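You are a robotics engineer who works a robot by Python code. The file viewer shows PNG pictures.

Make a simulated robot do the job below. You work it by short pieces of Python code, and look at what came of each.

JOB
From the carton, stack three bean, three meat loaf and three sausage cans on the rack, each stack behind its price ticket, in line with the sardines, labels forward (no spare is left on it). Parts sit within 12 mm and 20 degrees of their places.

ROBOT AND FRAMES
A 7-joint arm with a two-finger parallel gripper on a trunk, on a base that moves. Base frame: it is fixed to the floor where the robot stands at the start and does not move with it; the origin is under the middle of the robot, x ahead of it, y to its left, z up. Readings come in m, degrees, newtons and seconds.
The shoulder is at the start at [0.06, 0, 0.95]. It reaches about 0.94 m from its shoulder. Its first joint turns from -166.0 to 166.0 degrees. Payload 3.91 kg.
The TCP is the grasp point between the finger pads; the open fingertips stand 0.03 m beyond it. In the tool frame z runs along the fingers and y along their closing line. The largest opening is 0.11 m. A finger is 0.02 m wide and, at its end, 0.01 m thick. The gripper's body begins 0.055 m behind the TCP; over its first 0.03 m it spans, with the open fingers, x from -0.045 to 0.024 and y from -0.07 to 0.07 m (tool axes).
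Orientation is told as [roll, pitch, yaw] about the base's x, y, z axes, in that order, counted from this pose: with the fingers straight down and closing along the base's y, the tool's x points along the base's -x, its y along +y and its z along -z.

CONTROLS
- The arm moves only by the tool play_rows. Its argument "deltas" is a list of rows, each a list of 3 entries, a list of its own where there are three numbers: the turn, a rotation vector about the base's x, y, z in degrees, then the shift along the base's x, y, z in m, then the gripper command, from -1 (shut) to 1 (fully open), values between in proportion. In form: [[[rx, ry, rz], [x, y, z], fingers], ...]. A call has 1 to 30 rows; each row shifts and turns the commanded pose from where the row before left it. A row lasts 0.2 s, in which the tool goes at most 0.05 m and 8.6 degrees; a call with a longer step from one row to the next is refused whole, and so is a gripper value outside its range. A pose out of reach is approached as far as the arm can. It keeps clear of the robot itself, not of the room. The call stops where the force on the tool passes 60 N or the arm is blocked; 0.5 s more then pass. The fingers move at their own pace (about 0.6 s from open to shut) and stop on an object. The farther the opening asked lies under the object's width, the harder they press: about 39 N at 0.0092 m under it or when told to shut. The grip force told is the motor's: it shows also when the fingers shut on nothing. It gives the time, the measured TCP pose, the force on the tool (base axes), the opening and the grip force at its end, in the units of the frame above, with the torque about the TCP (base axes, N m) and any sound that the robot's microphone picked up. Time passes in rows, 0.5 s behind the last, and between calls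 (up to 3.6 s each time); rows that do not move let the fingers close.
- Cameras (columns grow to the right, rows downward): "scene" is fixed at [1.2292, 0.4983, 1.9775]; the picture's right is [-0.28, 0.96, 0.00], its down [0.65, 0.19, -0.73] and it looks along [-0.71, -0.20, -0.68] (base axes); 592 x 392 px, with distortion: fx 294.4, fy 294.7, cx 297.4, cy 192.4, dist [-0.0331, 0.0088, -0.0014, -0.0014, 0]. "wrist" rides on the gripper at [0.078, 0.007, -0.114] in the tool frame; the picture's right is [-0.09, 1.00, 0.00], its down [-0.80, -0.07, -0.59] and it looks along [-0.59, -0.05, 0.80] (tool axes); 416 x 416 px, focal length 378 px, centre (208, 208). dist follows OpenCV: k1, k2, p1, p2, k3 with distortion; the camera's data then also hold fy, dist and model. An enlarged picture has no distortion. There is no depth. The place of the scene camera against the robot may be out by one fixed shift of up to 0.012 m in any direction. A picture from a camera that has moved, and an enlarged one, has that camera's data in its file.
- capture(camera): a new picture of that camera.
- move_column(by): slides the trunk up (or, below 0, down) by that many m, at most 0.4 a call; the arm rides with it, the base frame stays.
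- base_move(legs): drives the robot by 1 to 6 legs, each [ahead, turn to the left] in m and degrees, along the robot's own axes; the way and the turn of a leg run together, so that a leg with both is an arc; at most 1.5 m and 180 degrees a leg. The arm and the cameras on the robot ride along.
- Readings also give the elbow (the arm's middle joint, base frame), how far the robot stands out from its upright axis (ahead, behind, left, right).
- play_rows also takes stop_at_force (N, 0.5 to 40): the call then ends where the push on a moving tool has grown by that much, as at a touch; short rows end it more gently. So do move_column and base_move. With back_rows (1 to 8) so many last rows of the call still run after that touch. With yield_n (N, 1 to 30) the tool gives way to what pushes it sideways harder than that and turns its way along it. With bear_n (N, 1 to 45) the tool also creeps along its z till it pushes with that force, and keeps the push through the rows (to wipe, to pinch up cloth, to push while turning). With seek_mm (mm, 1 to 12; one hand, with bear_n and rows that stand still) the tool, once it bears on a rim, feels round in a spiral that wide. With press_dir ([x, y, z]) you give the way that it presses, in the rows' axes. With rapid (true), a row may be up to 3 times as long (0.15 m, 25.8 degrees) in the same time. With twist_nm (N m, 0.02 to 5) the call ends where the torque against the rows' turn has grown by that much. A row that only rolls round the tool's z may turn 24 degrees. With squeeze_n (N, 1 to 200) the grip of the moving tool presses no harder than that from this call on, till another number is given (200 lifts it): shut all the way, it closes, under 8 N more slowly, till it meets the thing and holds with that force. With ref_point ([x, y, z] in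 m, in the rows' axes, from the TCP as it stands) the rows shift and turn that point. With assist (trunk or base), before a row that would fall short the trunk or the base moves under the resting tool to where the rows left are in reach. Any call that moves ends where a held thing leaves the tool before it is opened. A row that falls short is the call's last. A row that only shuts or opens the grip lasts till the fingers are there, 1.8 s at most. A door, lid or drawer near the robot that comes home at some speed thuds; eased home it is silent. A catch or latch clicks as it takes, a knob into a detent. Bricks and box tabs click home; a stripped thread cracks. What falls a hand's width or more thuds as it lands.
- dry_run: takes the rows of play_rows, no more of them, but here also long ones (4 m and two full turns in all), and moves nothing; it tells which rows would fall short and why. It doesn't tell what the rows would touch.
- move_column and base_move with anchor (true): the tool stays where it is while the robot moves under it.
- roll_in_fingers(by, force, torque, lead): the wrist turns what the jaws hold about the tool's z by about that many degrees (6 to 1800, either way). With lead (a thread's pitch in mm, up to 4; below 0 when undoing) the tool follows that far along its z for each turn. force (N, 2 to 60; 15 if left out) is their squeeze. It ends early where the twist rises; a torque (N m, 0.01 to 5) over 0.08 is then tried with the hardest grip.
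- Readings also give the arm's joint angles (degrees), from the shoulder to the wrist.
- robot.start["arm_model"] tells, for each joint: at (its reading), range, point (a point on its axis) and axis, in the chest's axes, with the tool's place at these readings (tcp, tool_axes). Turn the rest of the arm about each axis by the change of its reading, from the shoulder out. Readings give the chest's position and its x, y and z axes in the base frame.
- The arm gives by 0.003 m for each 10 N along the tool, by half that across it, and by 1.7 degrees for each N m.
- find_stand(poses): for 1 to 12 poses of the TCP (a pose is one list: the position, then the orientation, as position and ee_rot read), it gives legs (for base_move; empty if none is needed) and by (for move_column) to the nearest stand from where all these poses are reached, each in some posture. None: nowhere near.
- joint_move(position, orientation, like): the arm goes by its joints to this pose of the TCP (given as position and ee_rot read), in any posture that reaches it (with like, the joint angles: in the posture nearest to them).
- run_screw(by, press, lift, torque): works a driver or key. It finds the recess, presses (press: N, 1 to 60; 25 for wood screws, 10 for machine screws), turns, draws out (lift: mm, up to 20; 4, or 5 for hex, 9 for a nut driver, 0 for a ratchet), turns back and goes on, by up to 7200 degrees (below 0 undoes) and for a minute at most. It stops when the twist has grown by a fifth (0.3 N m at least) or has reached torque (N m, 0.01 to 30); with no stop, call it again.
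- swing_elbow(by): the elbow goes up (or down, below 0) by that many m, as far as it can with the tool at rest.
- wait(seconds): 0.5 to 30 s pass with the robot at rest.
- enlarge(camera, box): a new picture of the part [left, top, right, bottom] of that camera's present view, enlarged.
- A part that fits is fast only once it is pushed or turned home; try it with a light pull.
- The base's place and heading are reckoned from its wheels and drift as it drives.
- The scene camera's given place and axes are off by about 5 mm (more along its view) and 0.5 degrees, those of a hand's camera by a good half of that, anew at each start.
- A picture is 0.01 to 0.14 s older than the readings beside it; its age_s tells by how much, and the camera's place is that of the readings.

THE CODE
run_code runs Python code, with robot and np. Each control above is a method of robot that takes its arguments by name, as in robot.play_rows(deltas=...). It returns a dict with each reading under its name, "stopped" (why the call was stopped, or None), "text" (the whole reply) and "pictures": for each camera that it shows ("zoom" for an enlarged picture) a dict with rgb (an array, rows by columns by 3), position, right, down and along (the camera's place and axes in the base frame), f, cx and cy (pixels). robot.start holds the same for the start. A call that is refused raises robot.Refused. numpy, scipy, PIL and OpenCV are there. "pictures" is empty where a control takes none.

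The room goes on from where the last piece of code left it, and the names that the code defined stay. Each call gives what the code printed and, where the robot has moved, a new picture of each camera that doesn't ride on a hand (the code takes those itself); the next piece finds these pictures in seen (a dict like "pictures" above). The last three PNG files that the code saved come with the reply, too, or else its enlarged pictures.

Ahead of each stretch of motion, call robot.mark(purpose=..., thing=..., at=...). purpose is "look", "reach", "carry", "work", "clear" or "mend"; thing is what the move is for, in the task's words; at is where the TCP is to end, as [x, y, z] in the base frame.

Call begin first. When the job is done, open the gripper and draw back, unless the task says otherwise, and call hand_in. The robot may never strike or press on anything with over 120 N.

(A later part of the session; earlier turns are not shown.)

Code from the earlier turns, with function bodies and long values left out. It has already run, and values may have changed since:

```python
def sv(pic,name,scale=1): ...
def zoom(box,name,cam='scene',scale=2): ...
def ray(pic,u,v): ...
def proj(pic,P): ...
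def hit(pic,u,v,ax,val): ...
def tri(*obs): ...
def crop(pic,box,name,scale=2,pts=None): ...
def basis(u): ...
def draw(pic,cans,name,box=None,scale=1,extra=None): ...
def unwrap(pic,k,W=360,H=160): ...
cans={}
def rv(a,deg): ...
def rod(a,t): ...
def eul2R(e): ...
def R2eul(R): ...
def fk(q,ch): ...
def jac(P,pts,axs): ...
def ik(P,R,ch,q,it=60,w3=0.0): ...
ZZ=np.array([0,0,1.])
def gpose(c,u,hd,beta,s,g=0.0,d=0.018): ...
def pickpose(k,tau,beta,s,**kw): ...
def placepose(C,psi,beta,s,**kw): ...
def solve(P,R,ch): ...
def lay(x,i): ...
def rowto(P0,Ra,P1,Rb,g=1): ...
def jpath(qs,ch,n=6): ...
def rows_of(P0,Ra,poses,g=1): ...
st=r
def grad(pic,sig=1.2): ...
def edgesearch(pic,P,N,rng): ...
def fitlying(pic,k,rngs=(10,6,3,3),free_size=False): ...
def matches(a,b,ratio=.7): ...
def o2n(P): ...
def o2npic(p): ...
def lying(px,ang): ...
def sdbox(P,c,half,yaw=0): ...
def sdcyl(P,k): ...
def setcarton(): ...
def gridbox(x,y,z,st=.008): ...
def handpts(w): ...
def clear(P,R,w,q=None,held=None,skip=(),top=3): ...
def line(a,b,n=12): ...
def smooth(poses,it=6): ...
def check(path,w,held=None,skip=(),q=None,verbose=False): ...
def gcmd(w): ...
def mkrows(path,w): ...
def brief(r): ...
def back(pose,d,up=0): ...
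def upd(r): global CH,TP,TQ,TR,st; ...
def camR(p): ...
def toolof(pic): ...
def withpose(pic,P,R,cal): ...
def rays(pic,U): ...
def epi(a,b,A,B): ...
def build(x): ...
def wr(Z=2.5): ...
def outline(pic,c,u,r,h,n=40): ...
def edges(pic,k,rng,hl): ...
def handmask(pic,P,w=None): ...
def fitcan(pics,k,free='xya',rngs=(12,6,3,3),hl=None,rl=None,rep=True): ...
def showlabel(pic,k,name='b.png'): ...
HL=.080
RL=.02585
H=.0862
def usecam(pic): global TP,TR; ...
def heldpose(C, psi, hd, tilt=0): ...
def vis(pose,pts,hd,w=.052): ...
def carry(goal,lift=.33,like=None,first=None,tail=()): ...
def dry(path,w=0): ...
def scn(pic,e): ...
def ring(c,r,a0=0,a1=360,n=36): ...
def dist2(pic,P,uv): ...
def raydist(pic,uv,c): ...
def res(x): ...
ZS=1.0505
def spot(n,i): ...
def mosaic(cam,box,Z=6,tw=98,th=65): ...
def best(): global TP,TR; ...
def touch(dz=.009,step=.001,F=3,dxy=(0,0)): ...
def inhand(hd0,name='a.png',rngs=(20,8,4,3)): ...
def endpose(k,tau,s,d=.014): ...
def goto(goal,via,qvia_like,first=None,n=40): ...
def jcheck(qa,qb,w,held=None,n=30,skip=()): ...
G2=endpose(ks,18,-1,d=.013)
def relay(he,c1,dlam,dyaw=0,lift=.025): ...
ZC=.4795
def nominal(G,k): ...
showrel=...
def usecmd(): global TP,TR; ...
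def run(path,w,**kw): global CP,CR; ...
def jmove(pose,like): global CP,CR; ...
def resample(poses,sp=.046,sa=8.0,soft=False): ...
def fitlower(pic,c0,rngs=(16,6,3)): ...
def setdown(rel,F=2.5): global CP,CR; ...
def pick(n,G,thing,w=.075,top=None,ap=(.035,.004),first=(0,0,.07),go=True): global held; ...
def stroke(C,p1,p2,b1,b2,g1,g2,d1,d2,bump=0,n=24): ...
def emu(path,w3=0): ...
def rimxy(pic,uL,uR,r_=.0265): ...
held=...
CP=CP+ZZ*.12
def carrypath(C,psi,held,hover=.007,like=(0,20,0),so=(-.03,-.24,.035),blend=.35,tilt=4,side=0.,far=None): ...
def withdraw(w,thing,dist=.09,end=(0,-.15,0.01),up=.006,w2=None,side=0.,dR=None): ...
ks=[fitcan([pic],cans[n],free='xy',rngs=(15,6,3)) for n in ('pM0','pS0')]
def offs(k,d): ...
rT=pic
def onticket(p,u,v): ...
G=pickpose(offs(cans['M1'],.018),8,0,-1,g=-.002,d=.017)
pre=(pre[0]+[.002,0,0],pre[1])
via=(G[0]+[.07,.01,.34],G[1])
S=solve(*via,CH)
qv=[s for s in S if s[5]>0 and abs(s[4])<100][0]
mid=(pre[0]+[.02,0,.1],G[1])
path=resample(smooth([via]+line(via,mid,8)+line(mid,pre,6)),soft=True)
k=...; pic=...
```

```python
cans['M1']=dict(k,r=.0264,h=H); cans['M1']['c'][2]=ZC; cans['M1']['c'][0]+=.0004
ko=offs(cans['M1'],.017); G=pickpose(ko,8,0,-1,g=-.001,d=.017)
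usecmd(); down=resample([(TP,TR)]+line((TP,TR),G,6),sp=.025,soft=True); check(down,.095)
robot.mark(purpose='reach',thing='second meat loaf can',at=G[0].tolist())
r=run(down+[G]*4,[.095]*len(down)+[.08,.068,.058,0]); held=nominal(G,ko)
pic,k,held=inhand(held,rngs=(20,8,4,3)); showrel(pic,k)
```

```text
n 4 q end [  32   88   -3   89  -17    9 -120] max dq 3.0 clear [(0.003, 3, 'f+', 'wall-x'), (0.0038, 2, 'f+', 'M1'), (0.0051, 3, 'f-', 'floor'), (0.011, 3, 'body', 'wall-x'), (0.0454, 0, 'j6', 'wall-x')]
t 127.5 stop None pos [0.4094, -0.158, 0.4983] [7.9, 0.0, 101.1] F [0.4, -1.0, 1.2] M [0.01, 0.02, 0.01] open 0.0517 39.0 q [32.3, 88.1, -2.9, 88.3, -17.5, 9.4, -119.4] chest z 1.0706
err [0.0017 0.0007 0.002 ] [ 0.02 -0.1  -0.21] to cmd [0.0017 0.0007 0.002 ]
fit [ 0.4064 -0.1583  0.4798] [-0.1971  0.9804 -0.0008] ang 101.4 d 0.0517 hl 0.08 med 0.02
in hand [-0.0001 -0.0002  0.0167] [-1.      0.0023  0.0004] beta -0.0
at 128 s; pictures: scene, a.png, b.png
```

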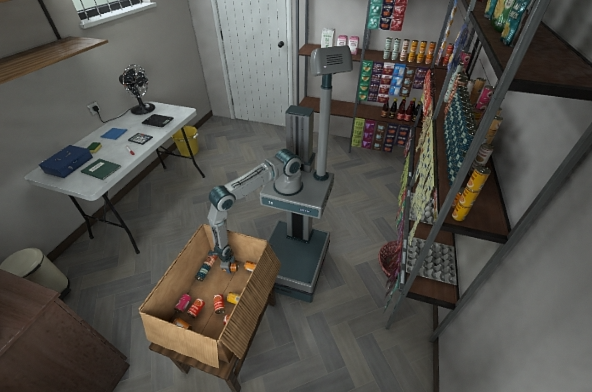

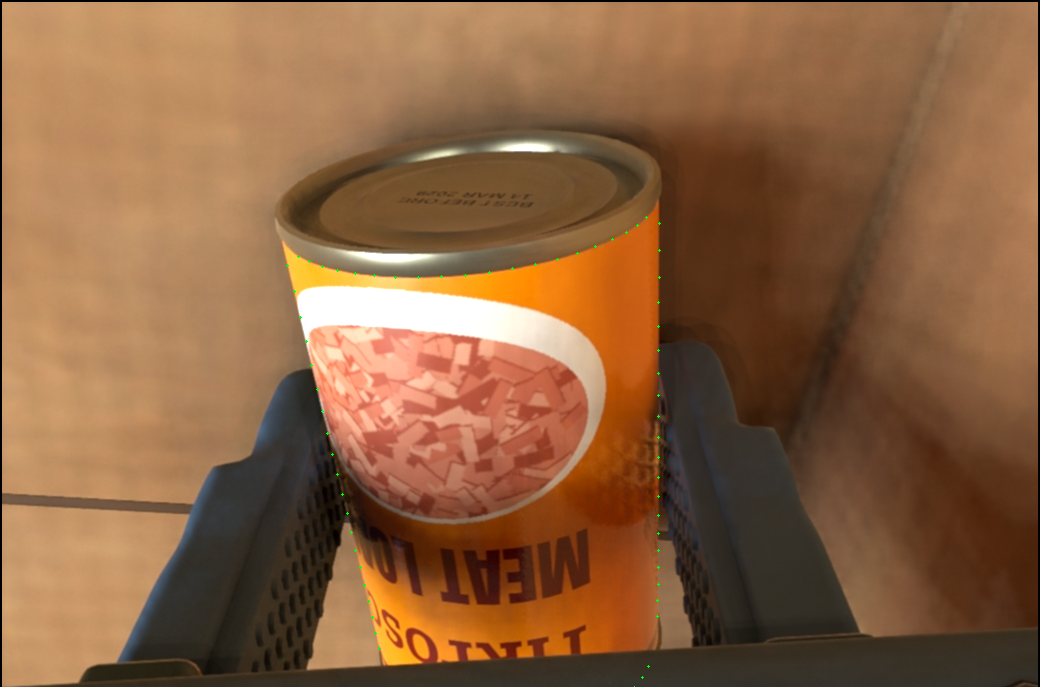

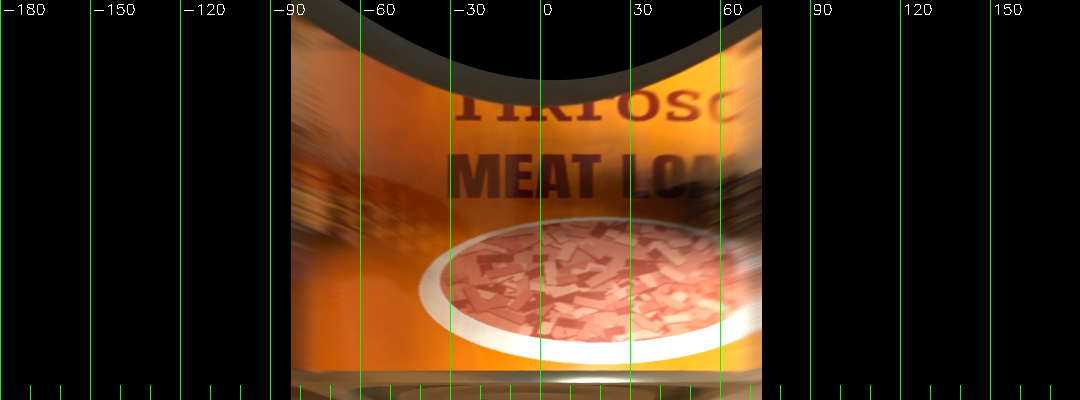

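```python
del cans['M1']
def liftcarry(C,psi,thing,first=(.01,0,.07),top=(.06,.05,.33),**kw):
    global TP,TR,TQ
    usecmd(); a=(TP,TR); u1=(TP+np.array(first),TR); tp=(TP+np.array(top),TR)
    up=resample(smooth([a]+line(a,u1,4)+line(u1,tp,12),4),sp=.047); q=check(up,.052,held,skip=['floor'])
    sv_=(TP,TR,TQ); TP,TR=tp;TQ=q; path,E=carrypath(C,psi,held,**kw); check(path,.052,held); TP,TR,TQ=sv_
    if not dry(up+path): return
    robot.mark(purpose='carry',thing=thing,at=heldpose(C,psi,held)[0].tolist())
    if run(up,0)['stopped']: return
    usecmd(); return not run(path,0)['stopped']
def hoverlook(lower,C):
    pic,k,hd=inhand(held,rngs=(12,5,3)); cl=fitlower(pic,cans[lower]['c']); rel=(k['c']-k['u']*H/2)-(cl+ZZ*H/2); best(); print('rel',rel,'over',TP+TR@held['c']-C,'to cmd',TP-CP,'axis',TR@hd['u'])
    draw(pic,[k,dict(c=cl,u=ZZ,r=RL,h=HL)],'a.png'); return pic,k,rel
cans['pM0']['c'][:2]=[.1768,.9378]
C=cans['pM0']['c']+ZZ*(H+.0003)
if liftcarry(C,22.5,'second meat loaf can',like=(90,20,-100),side=-.004): pic,k,rel=hoverlook('pM0',C)
```

```text
n 9 q end [  27   42    2  113  -13   32 -119] max dq 6.0 clear [(0.0151, 0, 'body', 'wall-x'), (0.0276, 0, 'f+', 'wall-x'), (0.0311, 0, 'held', 'wall-x'), (0.0402, 0, 'j6', 'wall-x'), (0.0507, 1, 'held', 'M2')]
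n 29 q end [-91  44   4  75  41 -37 -37] max dq 11.0 clear [(0.0073, 28, 'held', 'pM0'), (0.0092, 28, 'f-', 'pS1'), (0.021, 28, 'held', 'pS2'), (0.0211, 28, 'held', 'pS1'), (0.0257, 26, 'f-', 'pS2')]
dry: every row is in reach
t 129.8 stop None pos [0.4668, -0.1082, 0.8294] [7.9, 0.0, 101.1] F [0.1, -0.4, -1.7] M [-0.01, 0.0, 0.01] open 0.0517 39.3 q [26.4, 41.2, 1.2, 113.5, -11.1, 31.8, -120.1] chest z 1.0726
err [-0.0009  0.0005  0.0031] [ 0.02 -0.1  -0.21] to cmd [-0.0009  0.0005  0.0031]
t 136.8 stop None pos [0.1692, 0.9229, 1.1862] [17.0, -90.0, 50.9] F [-1.2, 0.3, -2.3] M [-0.01, 0.0, 0.0] open 0.0517 38.8 q [-71.5, 48.8, 37.5, 75.0, 34.6, -46.1, -55.7] chest z 1.0725
err [ 0.0008 -0.0003 -0.0008] [-0.07 -0.11  0.4 ] to cmd [ 0.0008 -0.0003 -0.0008]
fit [0.176  0.9408 1.1885] [-0.001   0.0032  1.    ] ang 108.1 d 0.0517 hl 0.08 med 0.08
in hand [-0.0004 -0.0002  0.0173] [-1.      0.0027 -0.    ] beta 0.0
lower [0.1767 0.9393 1.0955] n 20 20 res 0.19
cam-read [-0.      0.002   0.0019] fk-read [-0.     -0.0004  0.002 ] rot [-0.13  0.08 -0.16]
rel [-0.0007  0.0014  0.0068] over [-0.0011  0.0013  0.0076] to cmd [0.0008 0.0005 0.0006] axis [-0.0018  0.0021  1.    ]
at 137 s; pictures: scene, a.png
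```

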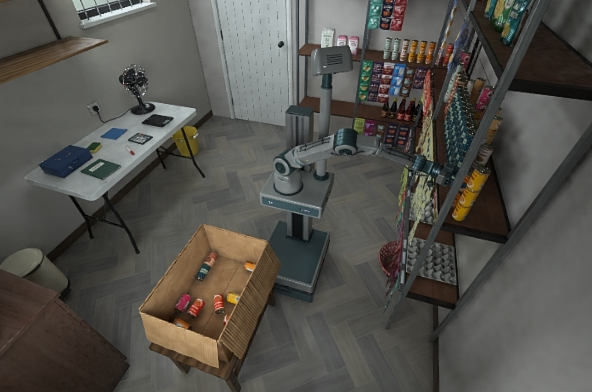

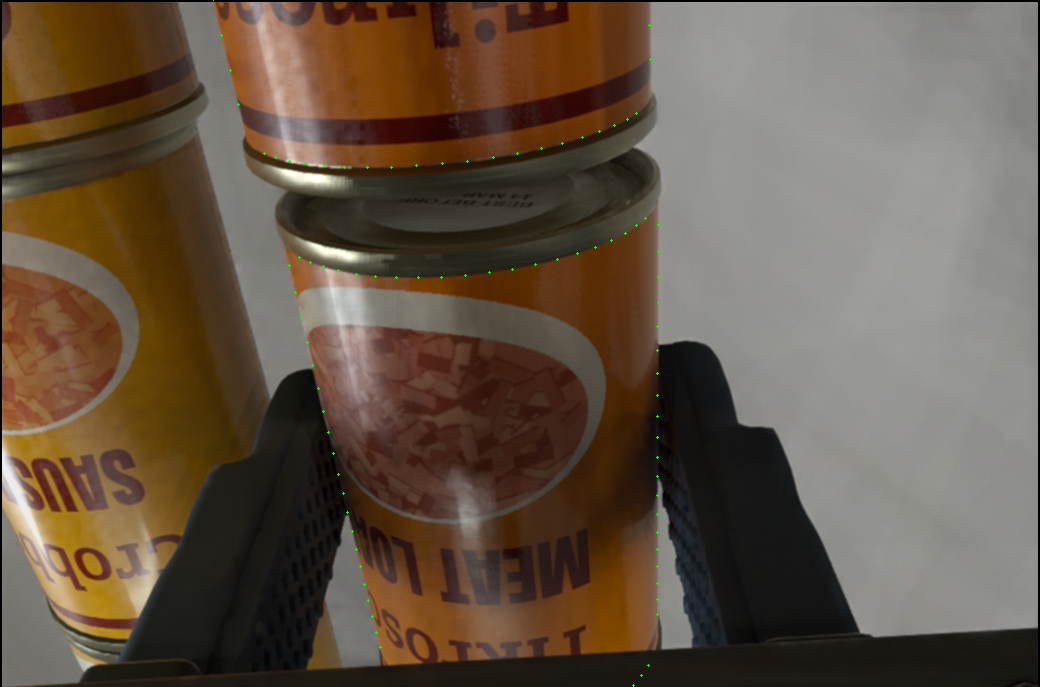

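```python
def place(rel,lower,name):
    r=setdown(rel*[.6,.6,1]); pic,k,hd=inhand(held,rngs=(12,5,3)); cl=fitlower(pic,cans[lower]['c']); rel=(k['c']-k['u']*H/2)-(cl+ZZ*H/2); print('rel',rel)
    cans[name]=dict(c=np.r_[cans[lower]['c'][:2]+rel[:2],cans[lower]['c'][2]+H+.0003],u=ZZ,r=.0264,h=H); return bool(r['stopped']) and np.abs(rel).max()<.003
print(place(rel,'pM0','pM1'),clear(TP,TR,.061))
```

```text
t 139.1 stop stopped in row 9: the force on the tool changed by as much as was asked; the commanded pose now lies on the row's line, as far along as the tool got pos [0.1681, 0.9231, 1.1792] [85.9, -89.9, -18.1] F [0.8, -0.6, -0.6] M [-0.01, 0.02, 0.01] open 0.0517 38.6 q [-71.6, 49.3, 37.4, 75.3, 33.8, -46.7, -54.8] chest z 1.0723
cam-read [-0.0001  0.0012  0.002 ] fk-read [ 0.0011 -0.0009  0.0023] rot [-0.06  0.04  0.11]
fit [0.1747 0.9402 1.1816] [0.0004 0.0019 1.    ] ang 79.0 d 0.0517 hl 0.08 med 0.07
in hand [-0.0004 -0.0002  0.0173] [-1.      0.0025  0.0005] beta -0.0
lower [0.1759 0.9386 1.0951] n 20 20 res 0.24
rel [-0.0013  0.0015  0.0003]
True [(0.0034, 'f-', 'pM1'), (0.0048, 'f+', 'pM1'), (0.0052, 'f-', 'pS1')]
at 139 s; pictures: scene, a.png
```

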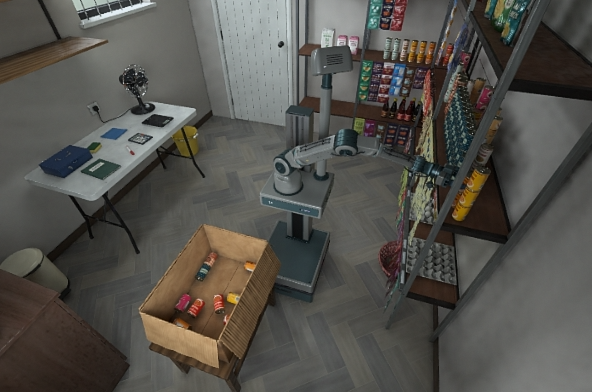

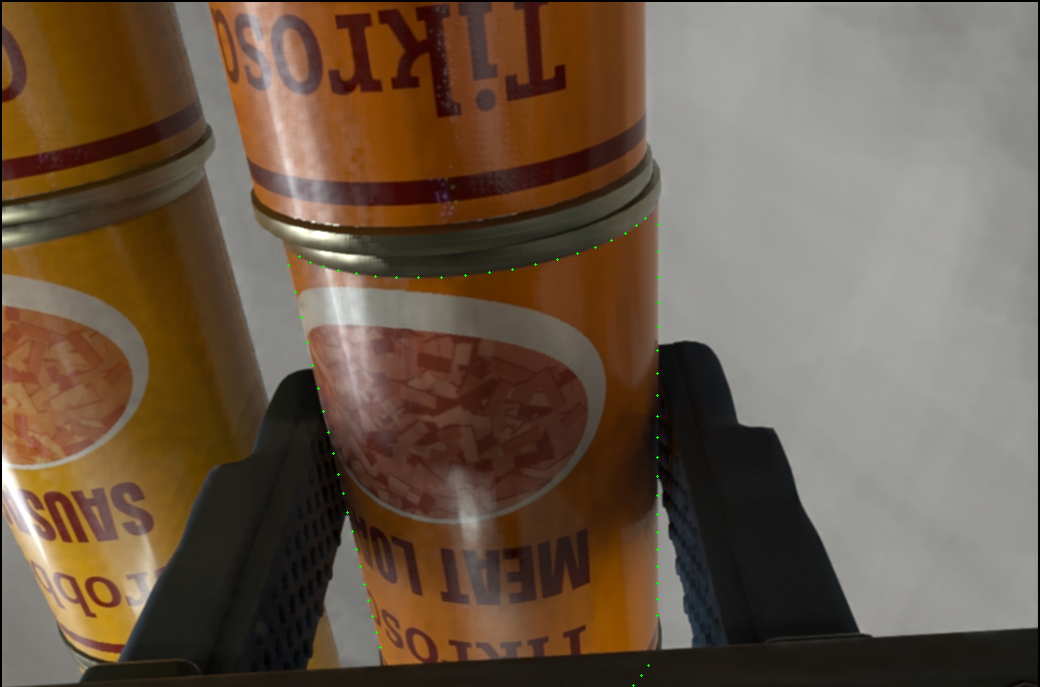

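```python
withdraw(.061,'second meat loaf can',end=(0,-.15,0),up=.004,w2=.10)
pic=wr(4); pic['w']=st['opening']; ks=[fitcan([pic],cans[n],free='xy',rngs=(15,6,3)) for n in ('pM1','pS1')]; draw(pic,ks,'a.png',scale=.6)
G=endpose(cans['M2'],-36,-1,d=.013); via=(G[0]+[.07,-.005,.345],G[1]); S=solve(*via,CH); print([s.round() for s in S]); qv=[s for s in S if s[5]>0 and abs(s[4])<100][0]; jcheck(TQ,qv,.1)
m=back(G,.05,.02); path=resample(smooth([via]+line(via,m,14)+line(m,G,5),4),soft=True); check(path,.10,q=qv,skip=['M2'])
ks=dict(cans['M2'],c=np.array([.485,-.13,ZC])); G2=endpose(ks,-47,-1,d=.013); print(clear(*G2,.10,solve(*G2,CH)[0],skip=['M2'])); G3=pickpose(ks,14,5,-1); S=solve(*G3,CH); print(S[0].round(),clear(*G3,.07,S[0],skip=['M2']))
```

```text
n 10 q end [-90  15   9 126  34 -57 -23] max dq 9.0 clear [(0.0034, 0, 'f-', 'pM1'), (0.0048, 0, 'f+', 'pM1'), (0.0071, 0, 'f-', 'pS1'), (0.0338, 0, 'f-', 'pS2'), (0.0347, 1, 'f-', 'pM0')]
t 142.1 stop None pos [0.1333, 0.6881, 1.182] [100.3, -89.9, -32.9] F [-0.9, 0.4, -0.1] M [0.01, 0.0, -0.03] open 0.0996 0.1 q [-59.1, 19.3, 44.5, 126.5, 34.6, -63.3, -32.7] chest z 1.0723
err [-0.0011 -0.002  -0.0028] [ 0.02 -0.03 -0.45] to cmd [-0.0011 -0.002  -0.0028]
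fit [0.1759 0.9406 1.1801] [0. 0. 1.] ang 0.0 d 0.0517 hl 0.08 med 0.06
fit [0.2498 0.9349 1.1801] [0. 0. 1.] ang 0.0 d 0.0517 hl 0.08 med 0.01
[array([ 15.,  49.,  -0., 103., -10.,  64.,  -8.])]
[(0.056, 0.83, 'f-', 'wall+y'), (0.0618, 0.93, 'f+', 'wall+y'), (0.1096, 1.0, 'f+', 'wall-x'), (0.1103, 1.0, 'f-', 'wall-x'), (0.1109, 0.2, 'f+', 'post')]
n 10 q end [ 16  95  -2  80 -12  40  -4] max dq 6.0 clear [(0.0069, 9, 'f+', 'floor'), (0.0069, 9, 'f-', 'floor'), (0.0076, 9, 'f+', 'wall-x'), (0.0087, 9, 'f-', 'wall-x'), (0.0249, 7, 'cam', 'wall-x')]
Traceback (most recent call last):
  File "code65", line 5, in <module>
    ks=dict(cans['M2'],c=np.array([.485,-.13,ZC])); G2=endpose(ks,-47,-1,d=.013); print(clear(*G2,.10,solve(*G2,CH)[0],skip=['M2'])); G3=pickpose(ks,14,5,-1); S=solve(*G3,CH); print(S[0].round(),clear(*G3,.07,S[0],skip=['M2']))
                                                                                                      ~~~~~~~~~~~~~^^^
IndexError: list index out of range
at 142 s; pictures: scene, a.png
```

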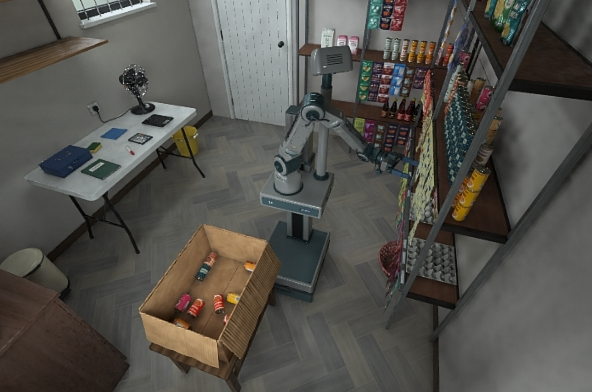

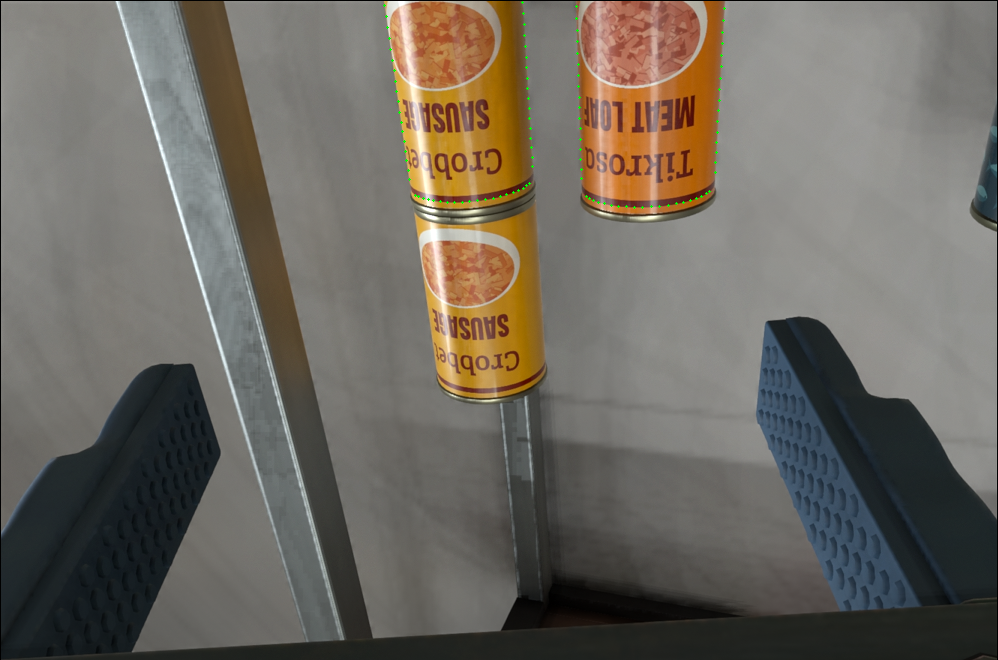

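```python
CHs=list(CH)
for zc in (.95,.97,.99):
    CH=[CHs[0],CHs[1],zc,CHs[3]]; out=[]
    ks=dict(cans['M2'],c=np.array([.485,-.13,ZC]))
    for n,Pq in {'G':G,'G2':endpose(ks,-47,-1,d=.013),'G3':pickpose(ks,14,3,-1),'pM2':placepose(spot('M',2),40,3,-1),'B2':pickpose(cans['B2'],15,20,-1,g=.005),'pB0':placepose(spot('B',0),5,20,-1,g=.005),'B3':pickpose(cans['B3'],0,-3,-1),'B1':pickpose(cans['B1'],0,-10,-1),'pB2':placepose(spot('B',2),3,-10,-1)}.items():
        S=solve(*Pq,CH); out.append((n,int(S[0][3]) if S else None, clear(*Pq,.064,S[0],skip=['M2','B1','B2','B3','floor'],top=1) if S else None))
    print(zc,out)
CH=CHs
```

```text
0.95 [('G', 99, [(0.0078, 'f+', 'wall-x')]), ('G2', 51, [(0.0151, 'body', 'S3')]), ('G3', 106, [(0.0211, 'j6', 'wall-x')]), ('pM2', 24, [(0.0076, 'f-', 'pS2')]), ('B2', None, None), ('pB0', 65, [(-0.0004, 'f-', 'pM0')]), ('B3', 56, [(0.0032, 'j6', 'wall+y')]), ('B1', 44, [(0.0132, 'f-', 'pink')]), ('pB2', 62, [(0.0295, 'f-', 'pM1')])]
0.97 [('G', 96, [(0.0078, 'f+', 'wall-x')]), ('G2', 46, [(0.0151, 'body', 'S3')]), ('G3', 104, [(0.0213, 'j6', 'wall-x')]), ('pM2', 33, [(0.0076, 'f-', 'pS2')]), ('B2', None, None), ('pB0', 67, [(-0.0004, 'f-', 'pM0')]), ('B3', 53, [(0.0032, 'j6', 'wall+y')]), ('B1', 40, [(0.0132, 'f-', 'pink')]), ('pB2', 65, [(0.0295, 'f-', 'pM1')])]
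0.99 [('G', 93, [(0.0078, 'f+', 'wall-x')]), ('G2', 40, [(0.0151, 'body', 'S3')]), ('G3', 101, [(0.0215, 'j6', 'wall-x')]), ('pM2', 39, [(0.0076, 'f-', 'pS2')]), ('B2', None, None), ('pB0', 69, [(-0.0004, 'f-', 'pM0')]), ('B3', 49, [(0.0032, 'j6', 'wall+y')]), ('B1', 34, [(0.0132, 'f-', 'pink')]), ('pB2', 67, [(0.0295, 'f-', 'pM1')])]
at 142 s; pictures: none, as the robot has not moved
```

```python
robot.mark(purpose='reach',thing='third meat loaf can',at=G[0].tolist())
r=robot.move_column(by=-.10); upd(r); brief(r)
via=(G[0]+[.07,-.005,.37],G[1]); S=solve(*via,CH); qv=[s for s in S if s[5]>0 and abs(s[4])<100][0]; jcheck(TQ,qv,.1)
jmove(via,qv); pic=wr(4); pic['w']=st['opening']; k=fitcan([pic],cans['M2'],free='xya',rngs=(12,5,3)); draw(pic,[k],'a.png',scale=.7); showlabel(pic,k); print(pic['TP']-CP)
```

```text
t 143.9 stop None pos [0.1361, 0.6881, 1.0828] [104.6, -89.9, -37.2] F [0.2, -0.5, -0.3] M [-0.01, -0.03, 0.01] open 0.0996 0.1 q [-58.7, 19.2, 44.8, 126.5, 34.6, -63.2, -32.8] chest z 0.9721
[(0.0565, 0.83, 'f-', 'wall+y'), (0.0752, 0.9, 'f+', 'wall+y'), (0.0988, 0.1, 'f+', 'shelf'), (0.1002, 0.1, 'f+', 'wire'), (0.1121, 0.0, 'f+', 'sachets')]
t 148.7 stop None pos [0.4529, -0.0337, 0.8602] [0.1, 36.2, -3.0] F [0.5, -0.1, 0.2] M [0.05, 0.0, -0.02] open 0.0996 0.1 q [14.6, 35.1, -0.5, 103.1, -8.8, 77.1, -10.5] chest z 0.9722
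err [-0.001   0.0008 -0.0003]
fit [ 0.3739 -0.0295  0.48  ] [-0.0507 -0.9987  0.    ] ang -92.9 d 0.0517 hl 0.08 med 0.45
[-0.0011  0.0001  0.0006]
at 149 s; pictures: scene, a.png, b.png
```

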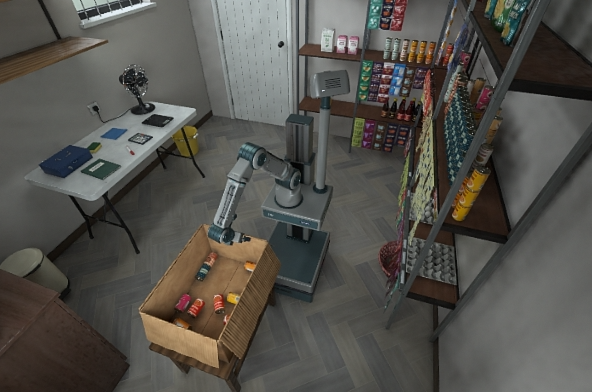

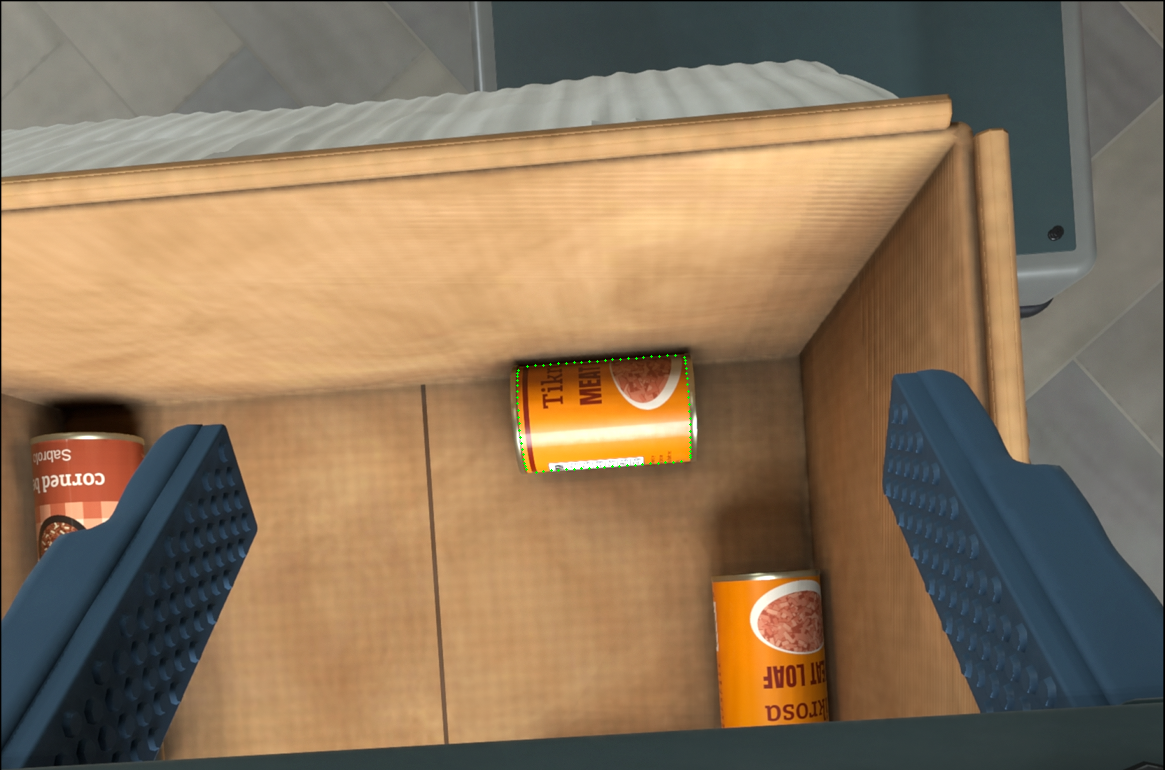

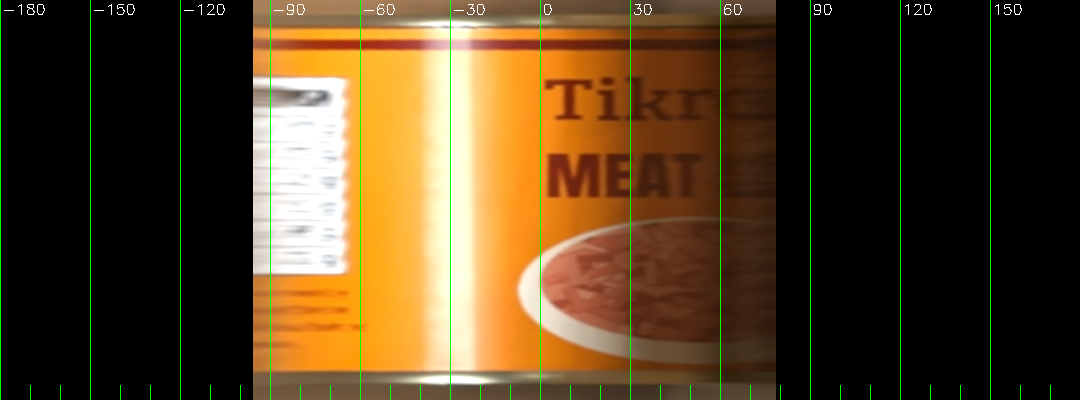

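```python
cans['M2']=dict(k,r=.0264,h=H); cans['M2']['c']=np.array([.3755,-.0295,ZC])
G=endpose(cans['M2'],-36,-1,d=.0135); usecmd(); m=back(G,.05,.02)
path=resample(smooth([(TP,TR)]+line((TP,TR),m,14)+line(m,G,5),4),soft=True); check(path,.10,skip=['M2'])
if dry(path,.1):
    robot.mark(purpose='reach',thing='third meat loaf can',at=G[0].tolist())
    r=run(path+[G],[.10]*len(path)+[0]); pic=wr(); pic['w']=st['opening']
    k=fitcan([pic],cans['M2'],free='xyz',rngs=(20,8,3)); he=dict(c=pic['TR'].T@(k['c']-pic['TP']),u=pic['TR'].T@k['u'],r=.0264,h=H); print(he); draw(pic,[k],'a.png')
    if .084<r['opening']<.088 and not r['stopped']:
        usecmd(); path,c1=relay(he,[.485,-.13],-10,lift=.018); path=[(p+ZZ*.0006*(i+1)/len(path),R) for i,(p,R) in enumerate(path)]; check(path,.0862,he,skip=['M2','floor'])
        if dry(path):
            robot.mark(purpose='carry',thing='third meat loaf can, away from the wall',at=path[-1][0].tolist())
            run(path,0); pic=wr(); pic['w']=.0862; k=fitcan([pic],dict(c=pic['TP']+pic['TR']@he['c'],u=pic['TR']@he['u']),free='xyz',rngs=(20,8,3)); draw(pic,[k],'a.png'); showlabel(pic,k)
```

```text
n 11 q end [ 16  80  -2  96 -13  39  -4] max dq 6.0 clear [(0.0068, 10, 'f+', 'floor'), (0.0068, 10, 'f-', 'floor'), (0.0071, 10, 'f+', 'wall-x'), (0.0083, 10, 'f-', 'wall-x'), (0.0239, 8, 'cam', 'wall-x')]
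dry: every row is in reach
t 152.3 stop None pos [0.3859, -0.0302, 0.4909] [0.1, 36.2, -3.0] F [-0.4, 0.1, 1.1] M [-0.05, 0.0, 0.01] open 0.0862 39.1 q [14.8, 79.8, -2.7, 95.8, -10.6, 39.8, -5.9] chest z 0.9722
err [ 0.0025 -0.0003  0.0005] [ 0.09  0.2  -0.15] to cmd [ 0.0025 -0.0003  0.0005]
fit [ 0.3727 -0.0292  0.4798] [-0.0507 -0.9987  0.    ] ang -92.9 d 0.0517 hl 0.08 med 0.09
{'c': array([ 0.0021, -0.0001,  0.0163]), 'u': array([-0.0002, -1.    ,  0.0012]), 'r': 0.0264, 'h': 0.0862}
n 8 q end [ 21  97  -2  46 -13  81 -14] max dq 10.0 clear [(0.004, 0, 'held', 'wall-x'), (0.0119, 7, 'body', 'B2'), (0.0137, 7, 'body', 'S3'), (0.0156, 0, 'f+', 'wall-x'), (0.0166, 0, 'f-', 'wall-x')]
dry: every row is in reach
t 154.3 stop None pos [0.4993, -0.1314, 0.4888] [0.0, 46.3, -3.0] F [-0.1, 1.3, 0.3] M [0.01, 0.04, 0.0] open 0.0862 39.0 q [19.8, 97.4, -4.2, 45.2, -11.0, 81.4, -15.0] chest z 0.9722
err [ 0.0012 -0.0008  0.0002] [ 0.01  0.3  -0.09] to cmd [ 0.0012 -0.0008  0.0002]
fit [ 0.4841 -0.1304  0.4815] [-0.0514 -0.9987 -0.0012] ang -92.9 d 0.0517 hl 0.08 med 0.03
at 154 s; pictures: scene, a.png, b.png
```

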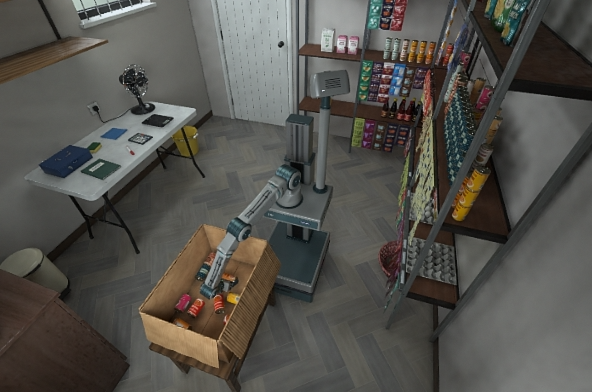

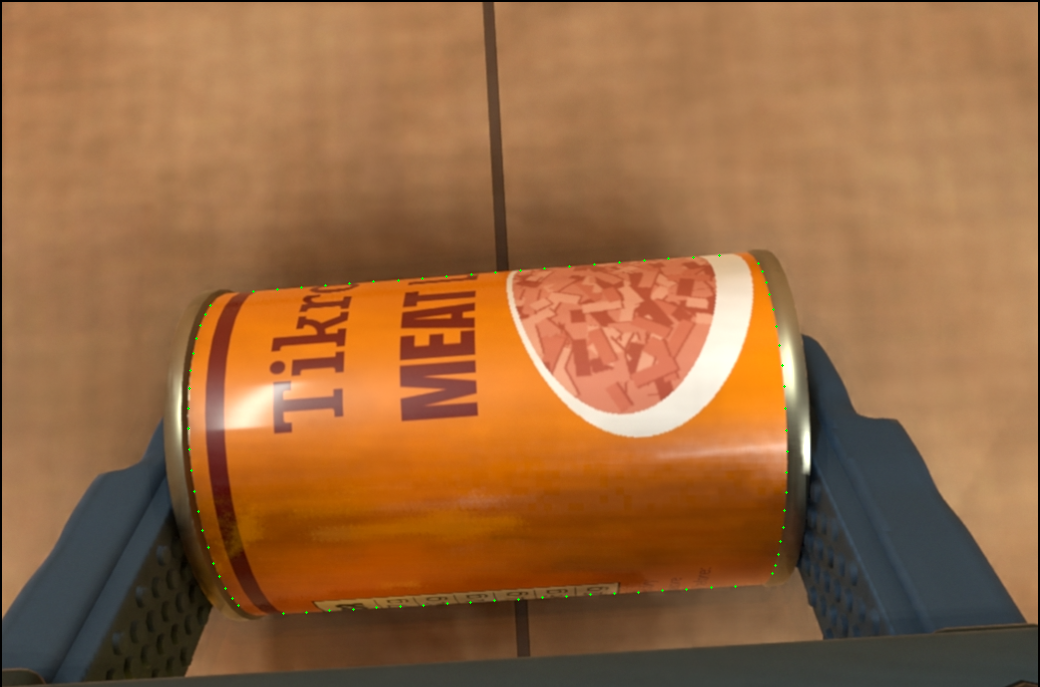

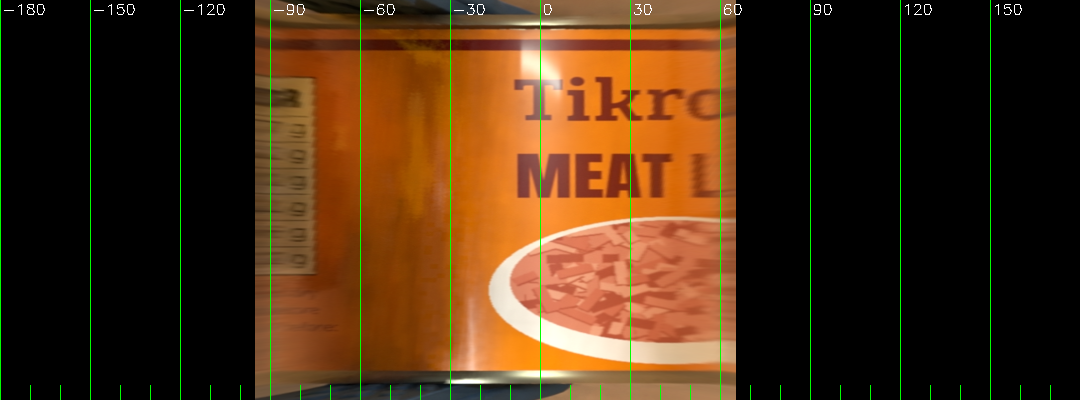

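```python
cans['M2']=dict(k,r=.0264,h=H); cans['M2']['c']=np.array([.4847,-.1303,ZC]); cans['M2']['u']=k['u']*[1,1,0]
G=pickpose(cans['M2'],12,3,-1,g=.002,d=.017); pre=back(G,.06,.005); usecmd()
a=(TP,TR); up=(TP+[.003,0,.062],rv(cans['M2']['u'],10)@TR)
path=resample(smooth([a]+line(a,up,6)+line(up,pre,16),2),sp=.03,sa=8.3); w=[.10]*3+list(np.linspace(.10,.072,len(path)-3))
check(path,w); emu(path); print(clear(*G,.07,skip=['M2']))
if dry(path+[G],.1):
    robot.mark(purpose='reach',thing='third meat loaf can',at=G[0].tolist())
    run([a]+path,[.10]+w); pic=wr(); pic['w']=st['opening']; k=fitcan([pic],cans['M2'],free='xya',rngs=(25,10,4,3)); draw(pic,[k],'a.png'); showlabel(pic,k); print(pic['TP']-CP)
```

```text
n 15 q end [ 46  65  13 111  27  -3  21] max dq 11.0 clear [(0.0064, 0, 'f-', 'M2'), (0.0073, 0, 'f+', 'M2'), (0.0141, 14, 'j6', 'wall-x'), (0.0256, 0, 'f+', 'floor'), (0.0256, 0, 'f-', 'floor')]
emu end [ 46.  65.  13. 111.  29.  -3.  19.] max dq 11.0 J5 -11.0 29.0
[(0.0034, 'f-', 'floor'), (0.0201, 'f+', 'floor'), (0.0297, 'j6', 'wall-x')]
dry: every row is in reach
t 158.1 stop None pos [0.4673, -0.1338, 0.5602] [11.8, 2.7, -92.5] F [-0.3, -0.1, 0.2] M [-0.03, 0.01, 0.02] open 0.0718 0.1 q [45.7, 64.8, 12.6, 111.3, 29.5, -3.2, 19.1] chest z 0.9722
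err [-0.0011  0.0017  0.0005] [-0.23  0.23 -0.17] to cmd [-0.0011  0.0017  0.0005]
fit [ 0.4874 -0.1297  0.4795] [-0.0486 -0.9988  0.    ] ang -92.8 d 0.0517 hl 0.08 med 0.82
[-0.0025  0.0025  0.002 ]
at 158 s; pictures: scene, a.png, b.png
```

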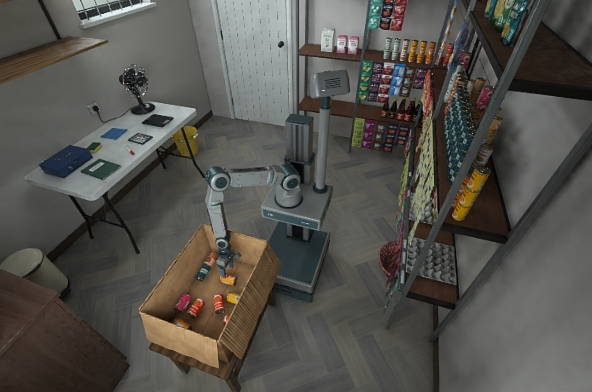

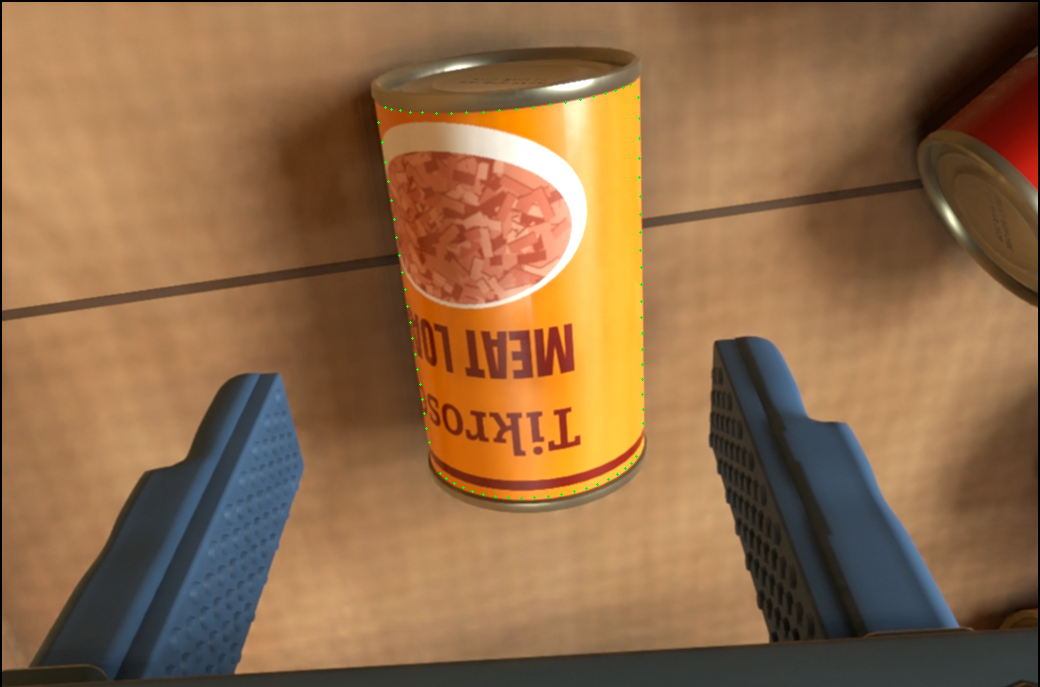

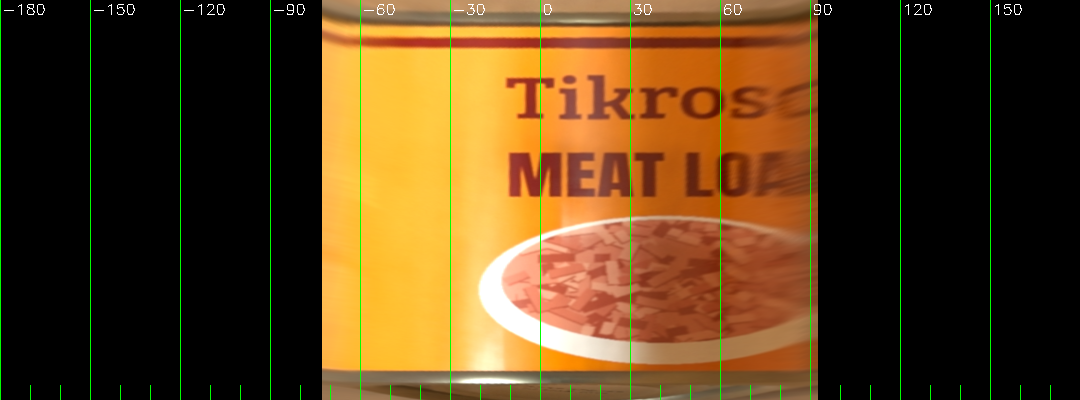

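```python
cans['M2']=dict(k,r=.0264,h=H); cans['M2']['c']=k['c']+(CP-pic['TP'])*[.5,.5,0]
G=pickpose(cans['M2'],12,3,-1,g=.002,d=.0175)
if pick('M2',G,'third meat loaf can',w=.068,top=(G[0]+[.06,.06,.33],G[1]),ap=(.035,.003),first=(.005,0,.07)):
    del cans['M2']; pic,k,held=inhand(held,rngs=(15,6,3)); showrel(pic,k)
```

```text
n 3 q end [ 44  75  13 102  28  -4  19] max dq 4.0 clear [(0.0041, 2, 'f-', 'floor'), (0.02, 0, 'j6', 'wall-x'), (0.0203, 2, 'f+', 'floor'), (0.0393, 0, 'fore', 'wall-x'), (0.0535, 0, 'neck', 'wall-x')]
n 9 q end [ 15  30 -10 114  26  29  45] max dq 7.0 clear [(0.0306, 0, 'j6', 'wall-x'), (0.0442, 0, 'held', 'S3'), (0.0462, 0, 'fore', 'wall-x'), (0.0533, 0, 'f+', 'S3'), (0.0686, 1, 'neck', 'wall-x')]
dry: every row is in reach
t 160.0 stop None pos [0.4862, -0.132, 0.4958] [11.8, 2.8, -92.5] F [-0.2, 0.0, 0.6] M [-0.01, -0.01, 0.01] open 0.0519 38.9 q [43.8, 74.9, 12.4, 102.1, 29.1, -4.3, 19.1] chest z 0.9722
err [ 0.0013  0.0017 -0.0008] [-0.13  0.22 -0.33] to cmd [ 0.0013  0.0017 -0.0008]
t 162.3 stop None pos [0.5444, -0.0742, 0.8247] [11.8, 2.8, -92.5] F [-0.5, 0.2, -2.2] M [0.05, 0.03, -0.03] open 0.0519 39.3 q [14.5, 29.9, -10.0, 113.9, 25.5, 29.2, 45.3] chest z 0.971
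err [-0.0005 -0.0005 -0.0019] [-0.13  0.22 -0.33] to cmd [-0.0005 -0.0005 -0.0019]
fit [ 0.5471 -0.0693  0.8071] [-0.049  -0.9988 -0.0002] ang -92.8 d 0.0517 hl 0.08 med 0.1
in hand [ 0.0023 -0.0001  0.0165] [-0.9988  0.0011 -0.0497] beta 2.8
at 162 s; pictures: scene, a.png, b.png
```

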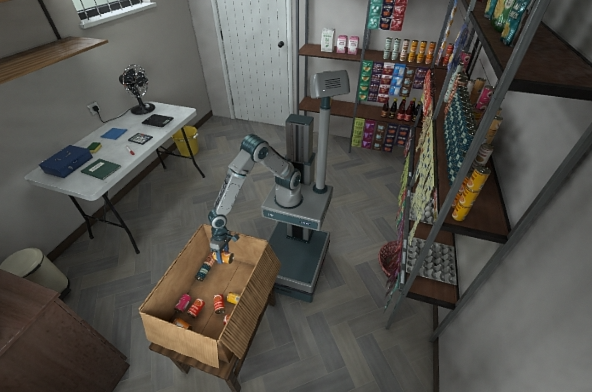

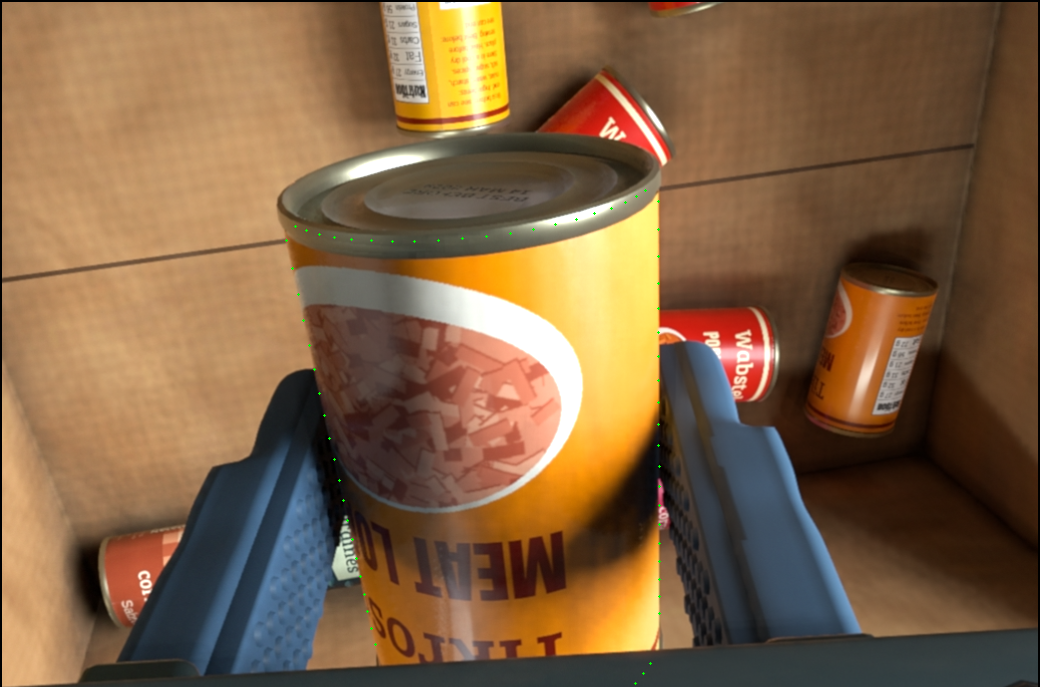

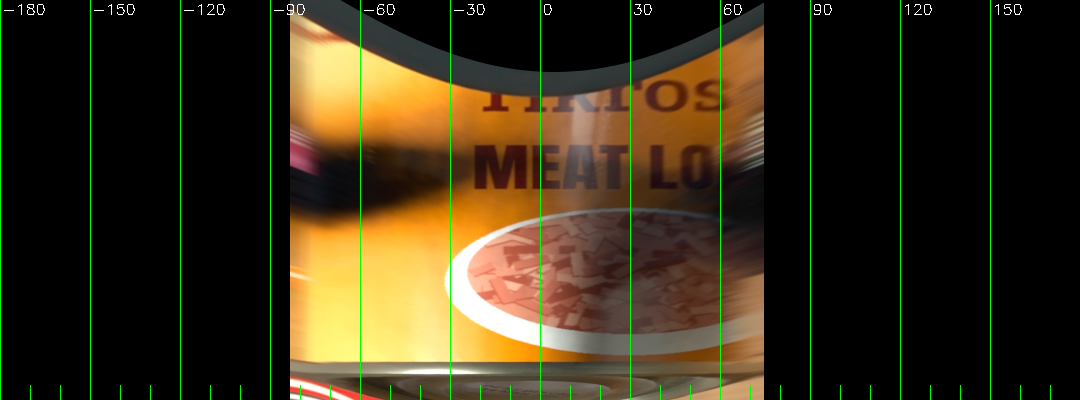

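```python
held['c']=held['c']+held['u']*.0022; pic,k,held=inhand(held,rngs=(5,3,2))
C=np.r_[(cans['pM1']['c'][:2]+cans['pM0']['c'][:2])/2,ZS+2.5*H+.0006]
usecmd(); path,E=carrypath(C,30,held,like=(-90,30,90),side=-.004,so=(-.03,-.23,.03)); check(path,.052,held)
if dry(path):
    robot.mark(purpose='carry',thing='third meat loaf can',at=heldpose(C,30,held)[0].tolist())
    run(path,0); pic,k,rel=hoverlook('pM1',C)
```

```text
fit [ 0.547  -0.0715  0.8071] [-0.0494 -0.9988  0.0031] ang -92.8 d 0.0517 hl 0.08 med 0.03
in hand [ 0.0001 -0.0002  0.0164] [-0.9986  0.0014 -0.053 ] beta 3.0
n 30 q end [-93  42   6  45 -83  35  80] max dq 13.0 clear [(0.0073, 29, 'held', 'pM1'), (0.0096, 29, 'f-', 'pS2'), (0.0217, 29, 'held', 'pS2'), (0.0229, 29, 'held', 'pS1'), (0.0591, 26, 'f-', 'pM1')]
dry: every row is in reach
t 169.4 stop None pos [0.1659, 0.9264, 1.2755] [-1.0, -86.9, 61.1] F [-0.1, 0.6, -1.6] M [-0.04, 0.04, 0.0] open 0.0519 39.1 q [-86.1, 44.0, 23.8, 43.5, -95.7, 39.8, 78.7] chest z 0.9712
err [-0.0002  0.0009  0.0009] [-0.12 -0.09  0.11] to cmd [-0.0002  0.0009  0.0009]
fit [0.1735 0.9428 1.2754] [0.0019 0.0052 1.    ] ang 70.4 d 0.0517 hl 0.08 med 0.05
in hand [ 0.0001 -0.0002  0.0166] [-0.9987  0.0003 -0.0502] beta 2.9
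lower [0.1753 0.9398 1.1805] n 20 17 res 0.18
cam-read [-0.0009  0.0021  0.0009] fk-read [ 0.001   0.0016 -0.    ] rot [-0.07  0.06  0.08]
rel [-0.0019  0.0028  0.0087] over [-0.0022  0.0034  0.0083] to cmd [-0.0004  0.0024  0.0013] axis [0.0014 0.0042 1.    ]
at 169 s; pictures: scene, a.png
```

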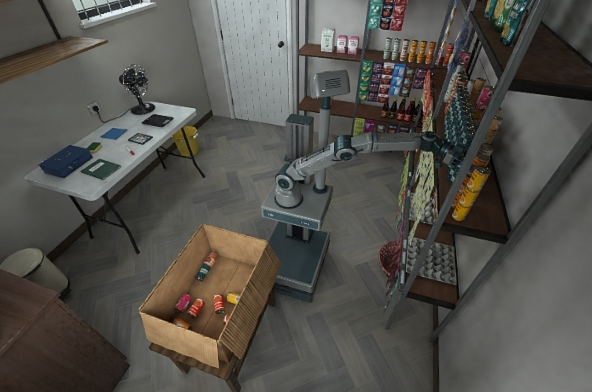

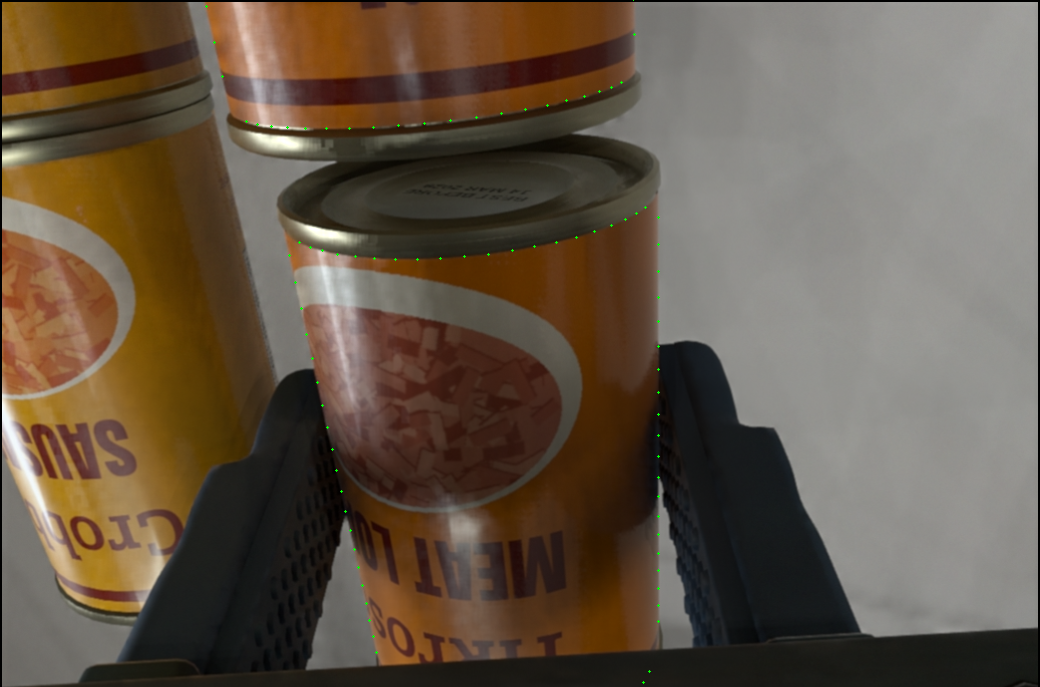

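```python
print(place(rel*[1/.6,.9/.6,1],'pM1','pM2'),clear(TP,TR,.062))
```

```text
t 171.2 stop stopped in row 7: the force on the tool changed by as much as was asked; the commanded pose now lies on the row's line, as far along as the tool got pos [0.1692, 0.9237, 1.2677] [-0.5, -86.9, 60.5] F [0.4, -0.2, -1.2] M [-0.02, -0.01, 0.02] open 0.0519 39.3 q [-85.5, 42.3, 22.7, 47.8, -97.6, 39.2, 82.9] chest z 0.9712
cam-read [-0.0016 -0.      0.0008] fk-read [ 0.0002 -0.0005 -0.0003] rot [-0.07 -0.07  0.09]
fit [0.176  0.9379 1.2675] [0.0002 0.005  1.    ] ang 88.2 d 0.0517 hl 0.08 med 0.06
in hand [ 0.0001 -0.0002  0.0166] [-0.9987  0.0002 -0.05  ] beta 2.9
lower [0.1756 0.9396 1.1808] n 20 20 res 0.2
rel [ 0.0004 -0.0019  0.0005]
True [(0.0033, 'f-', 'pS2'), (0.0042, 'f+', 'pM2'), (0.005, 'f-', 'pM2')]
at 171 s; pictures: scene, a.png
```

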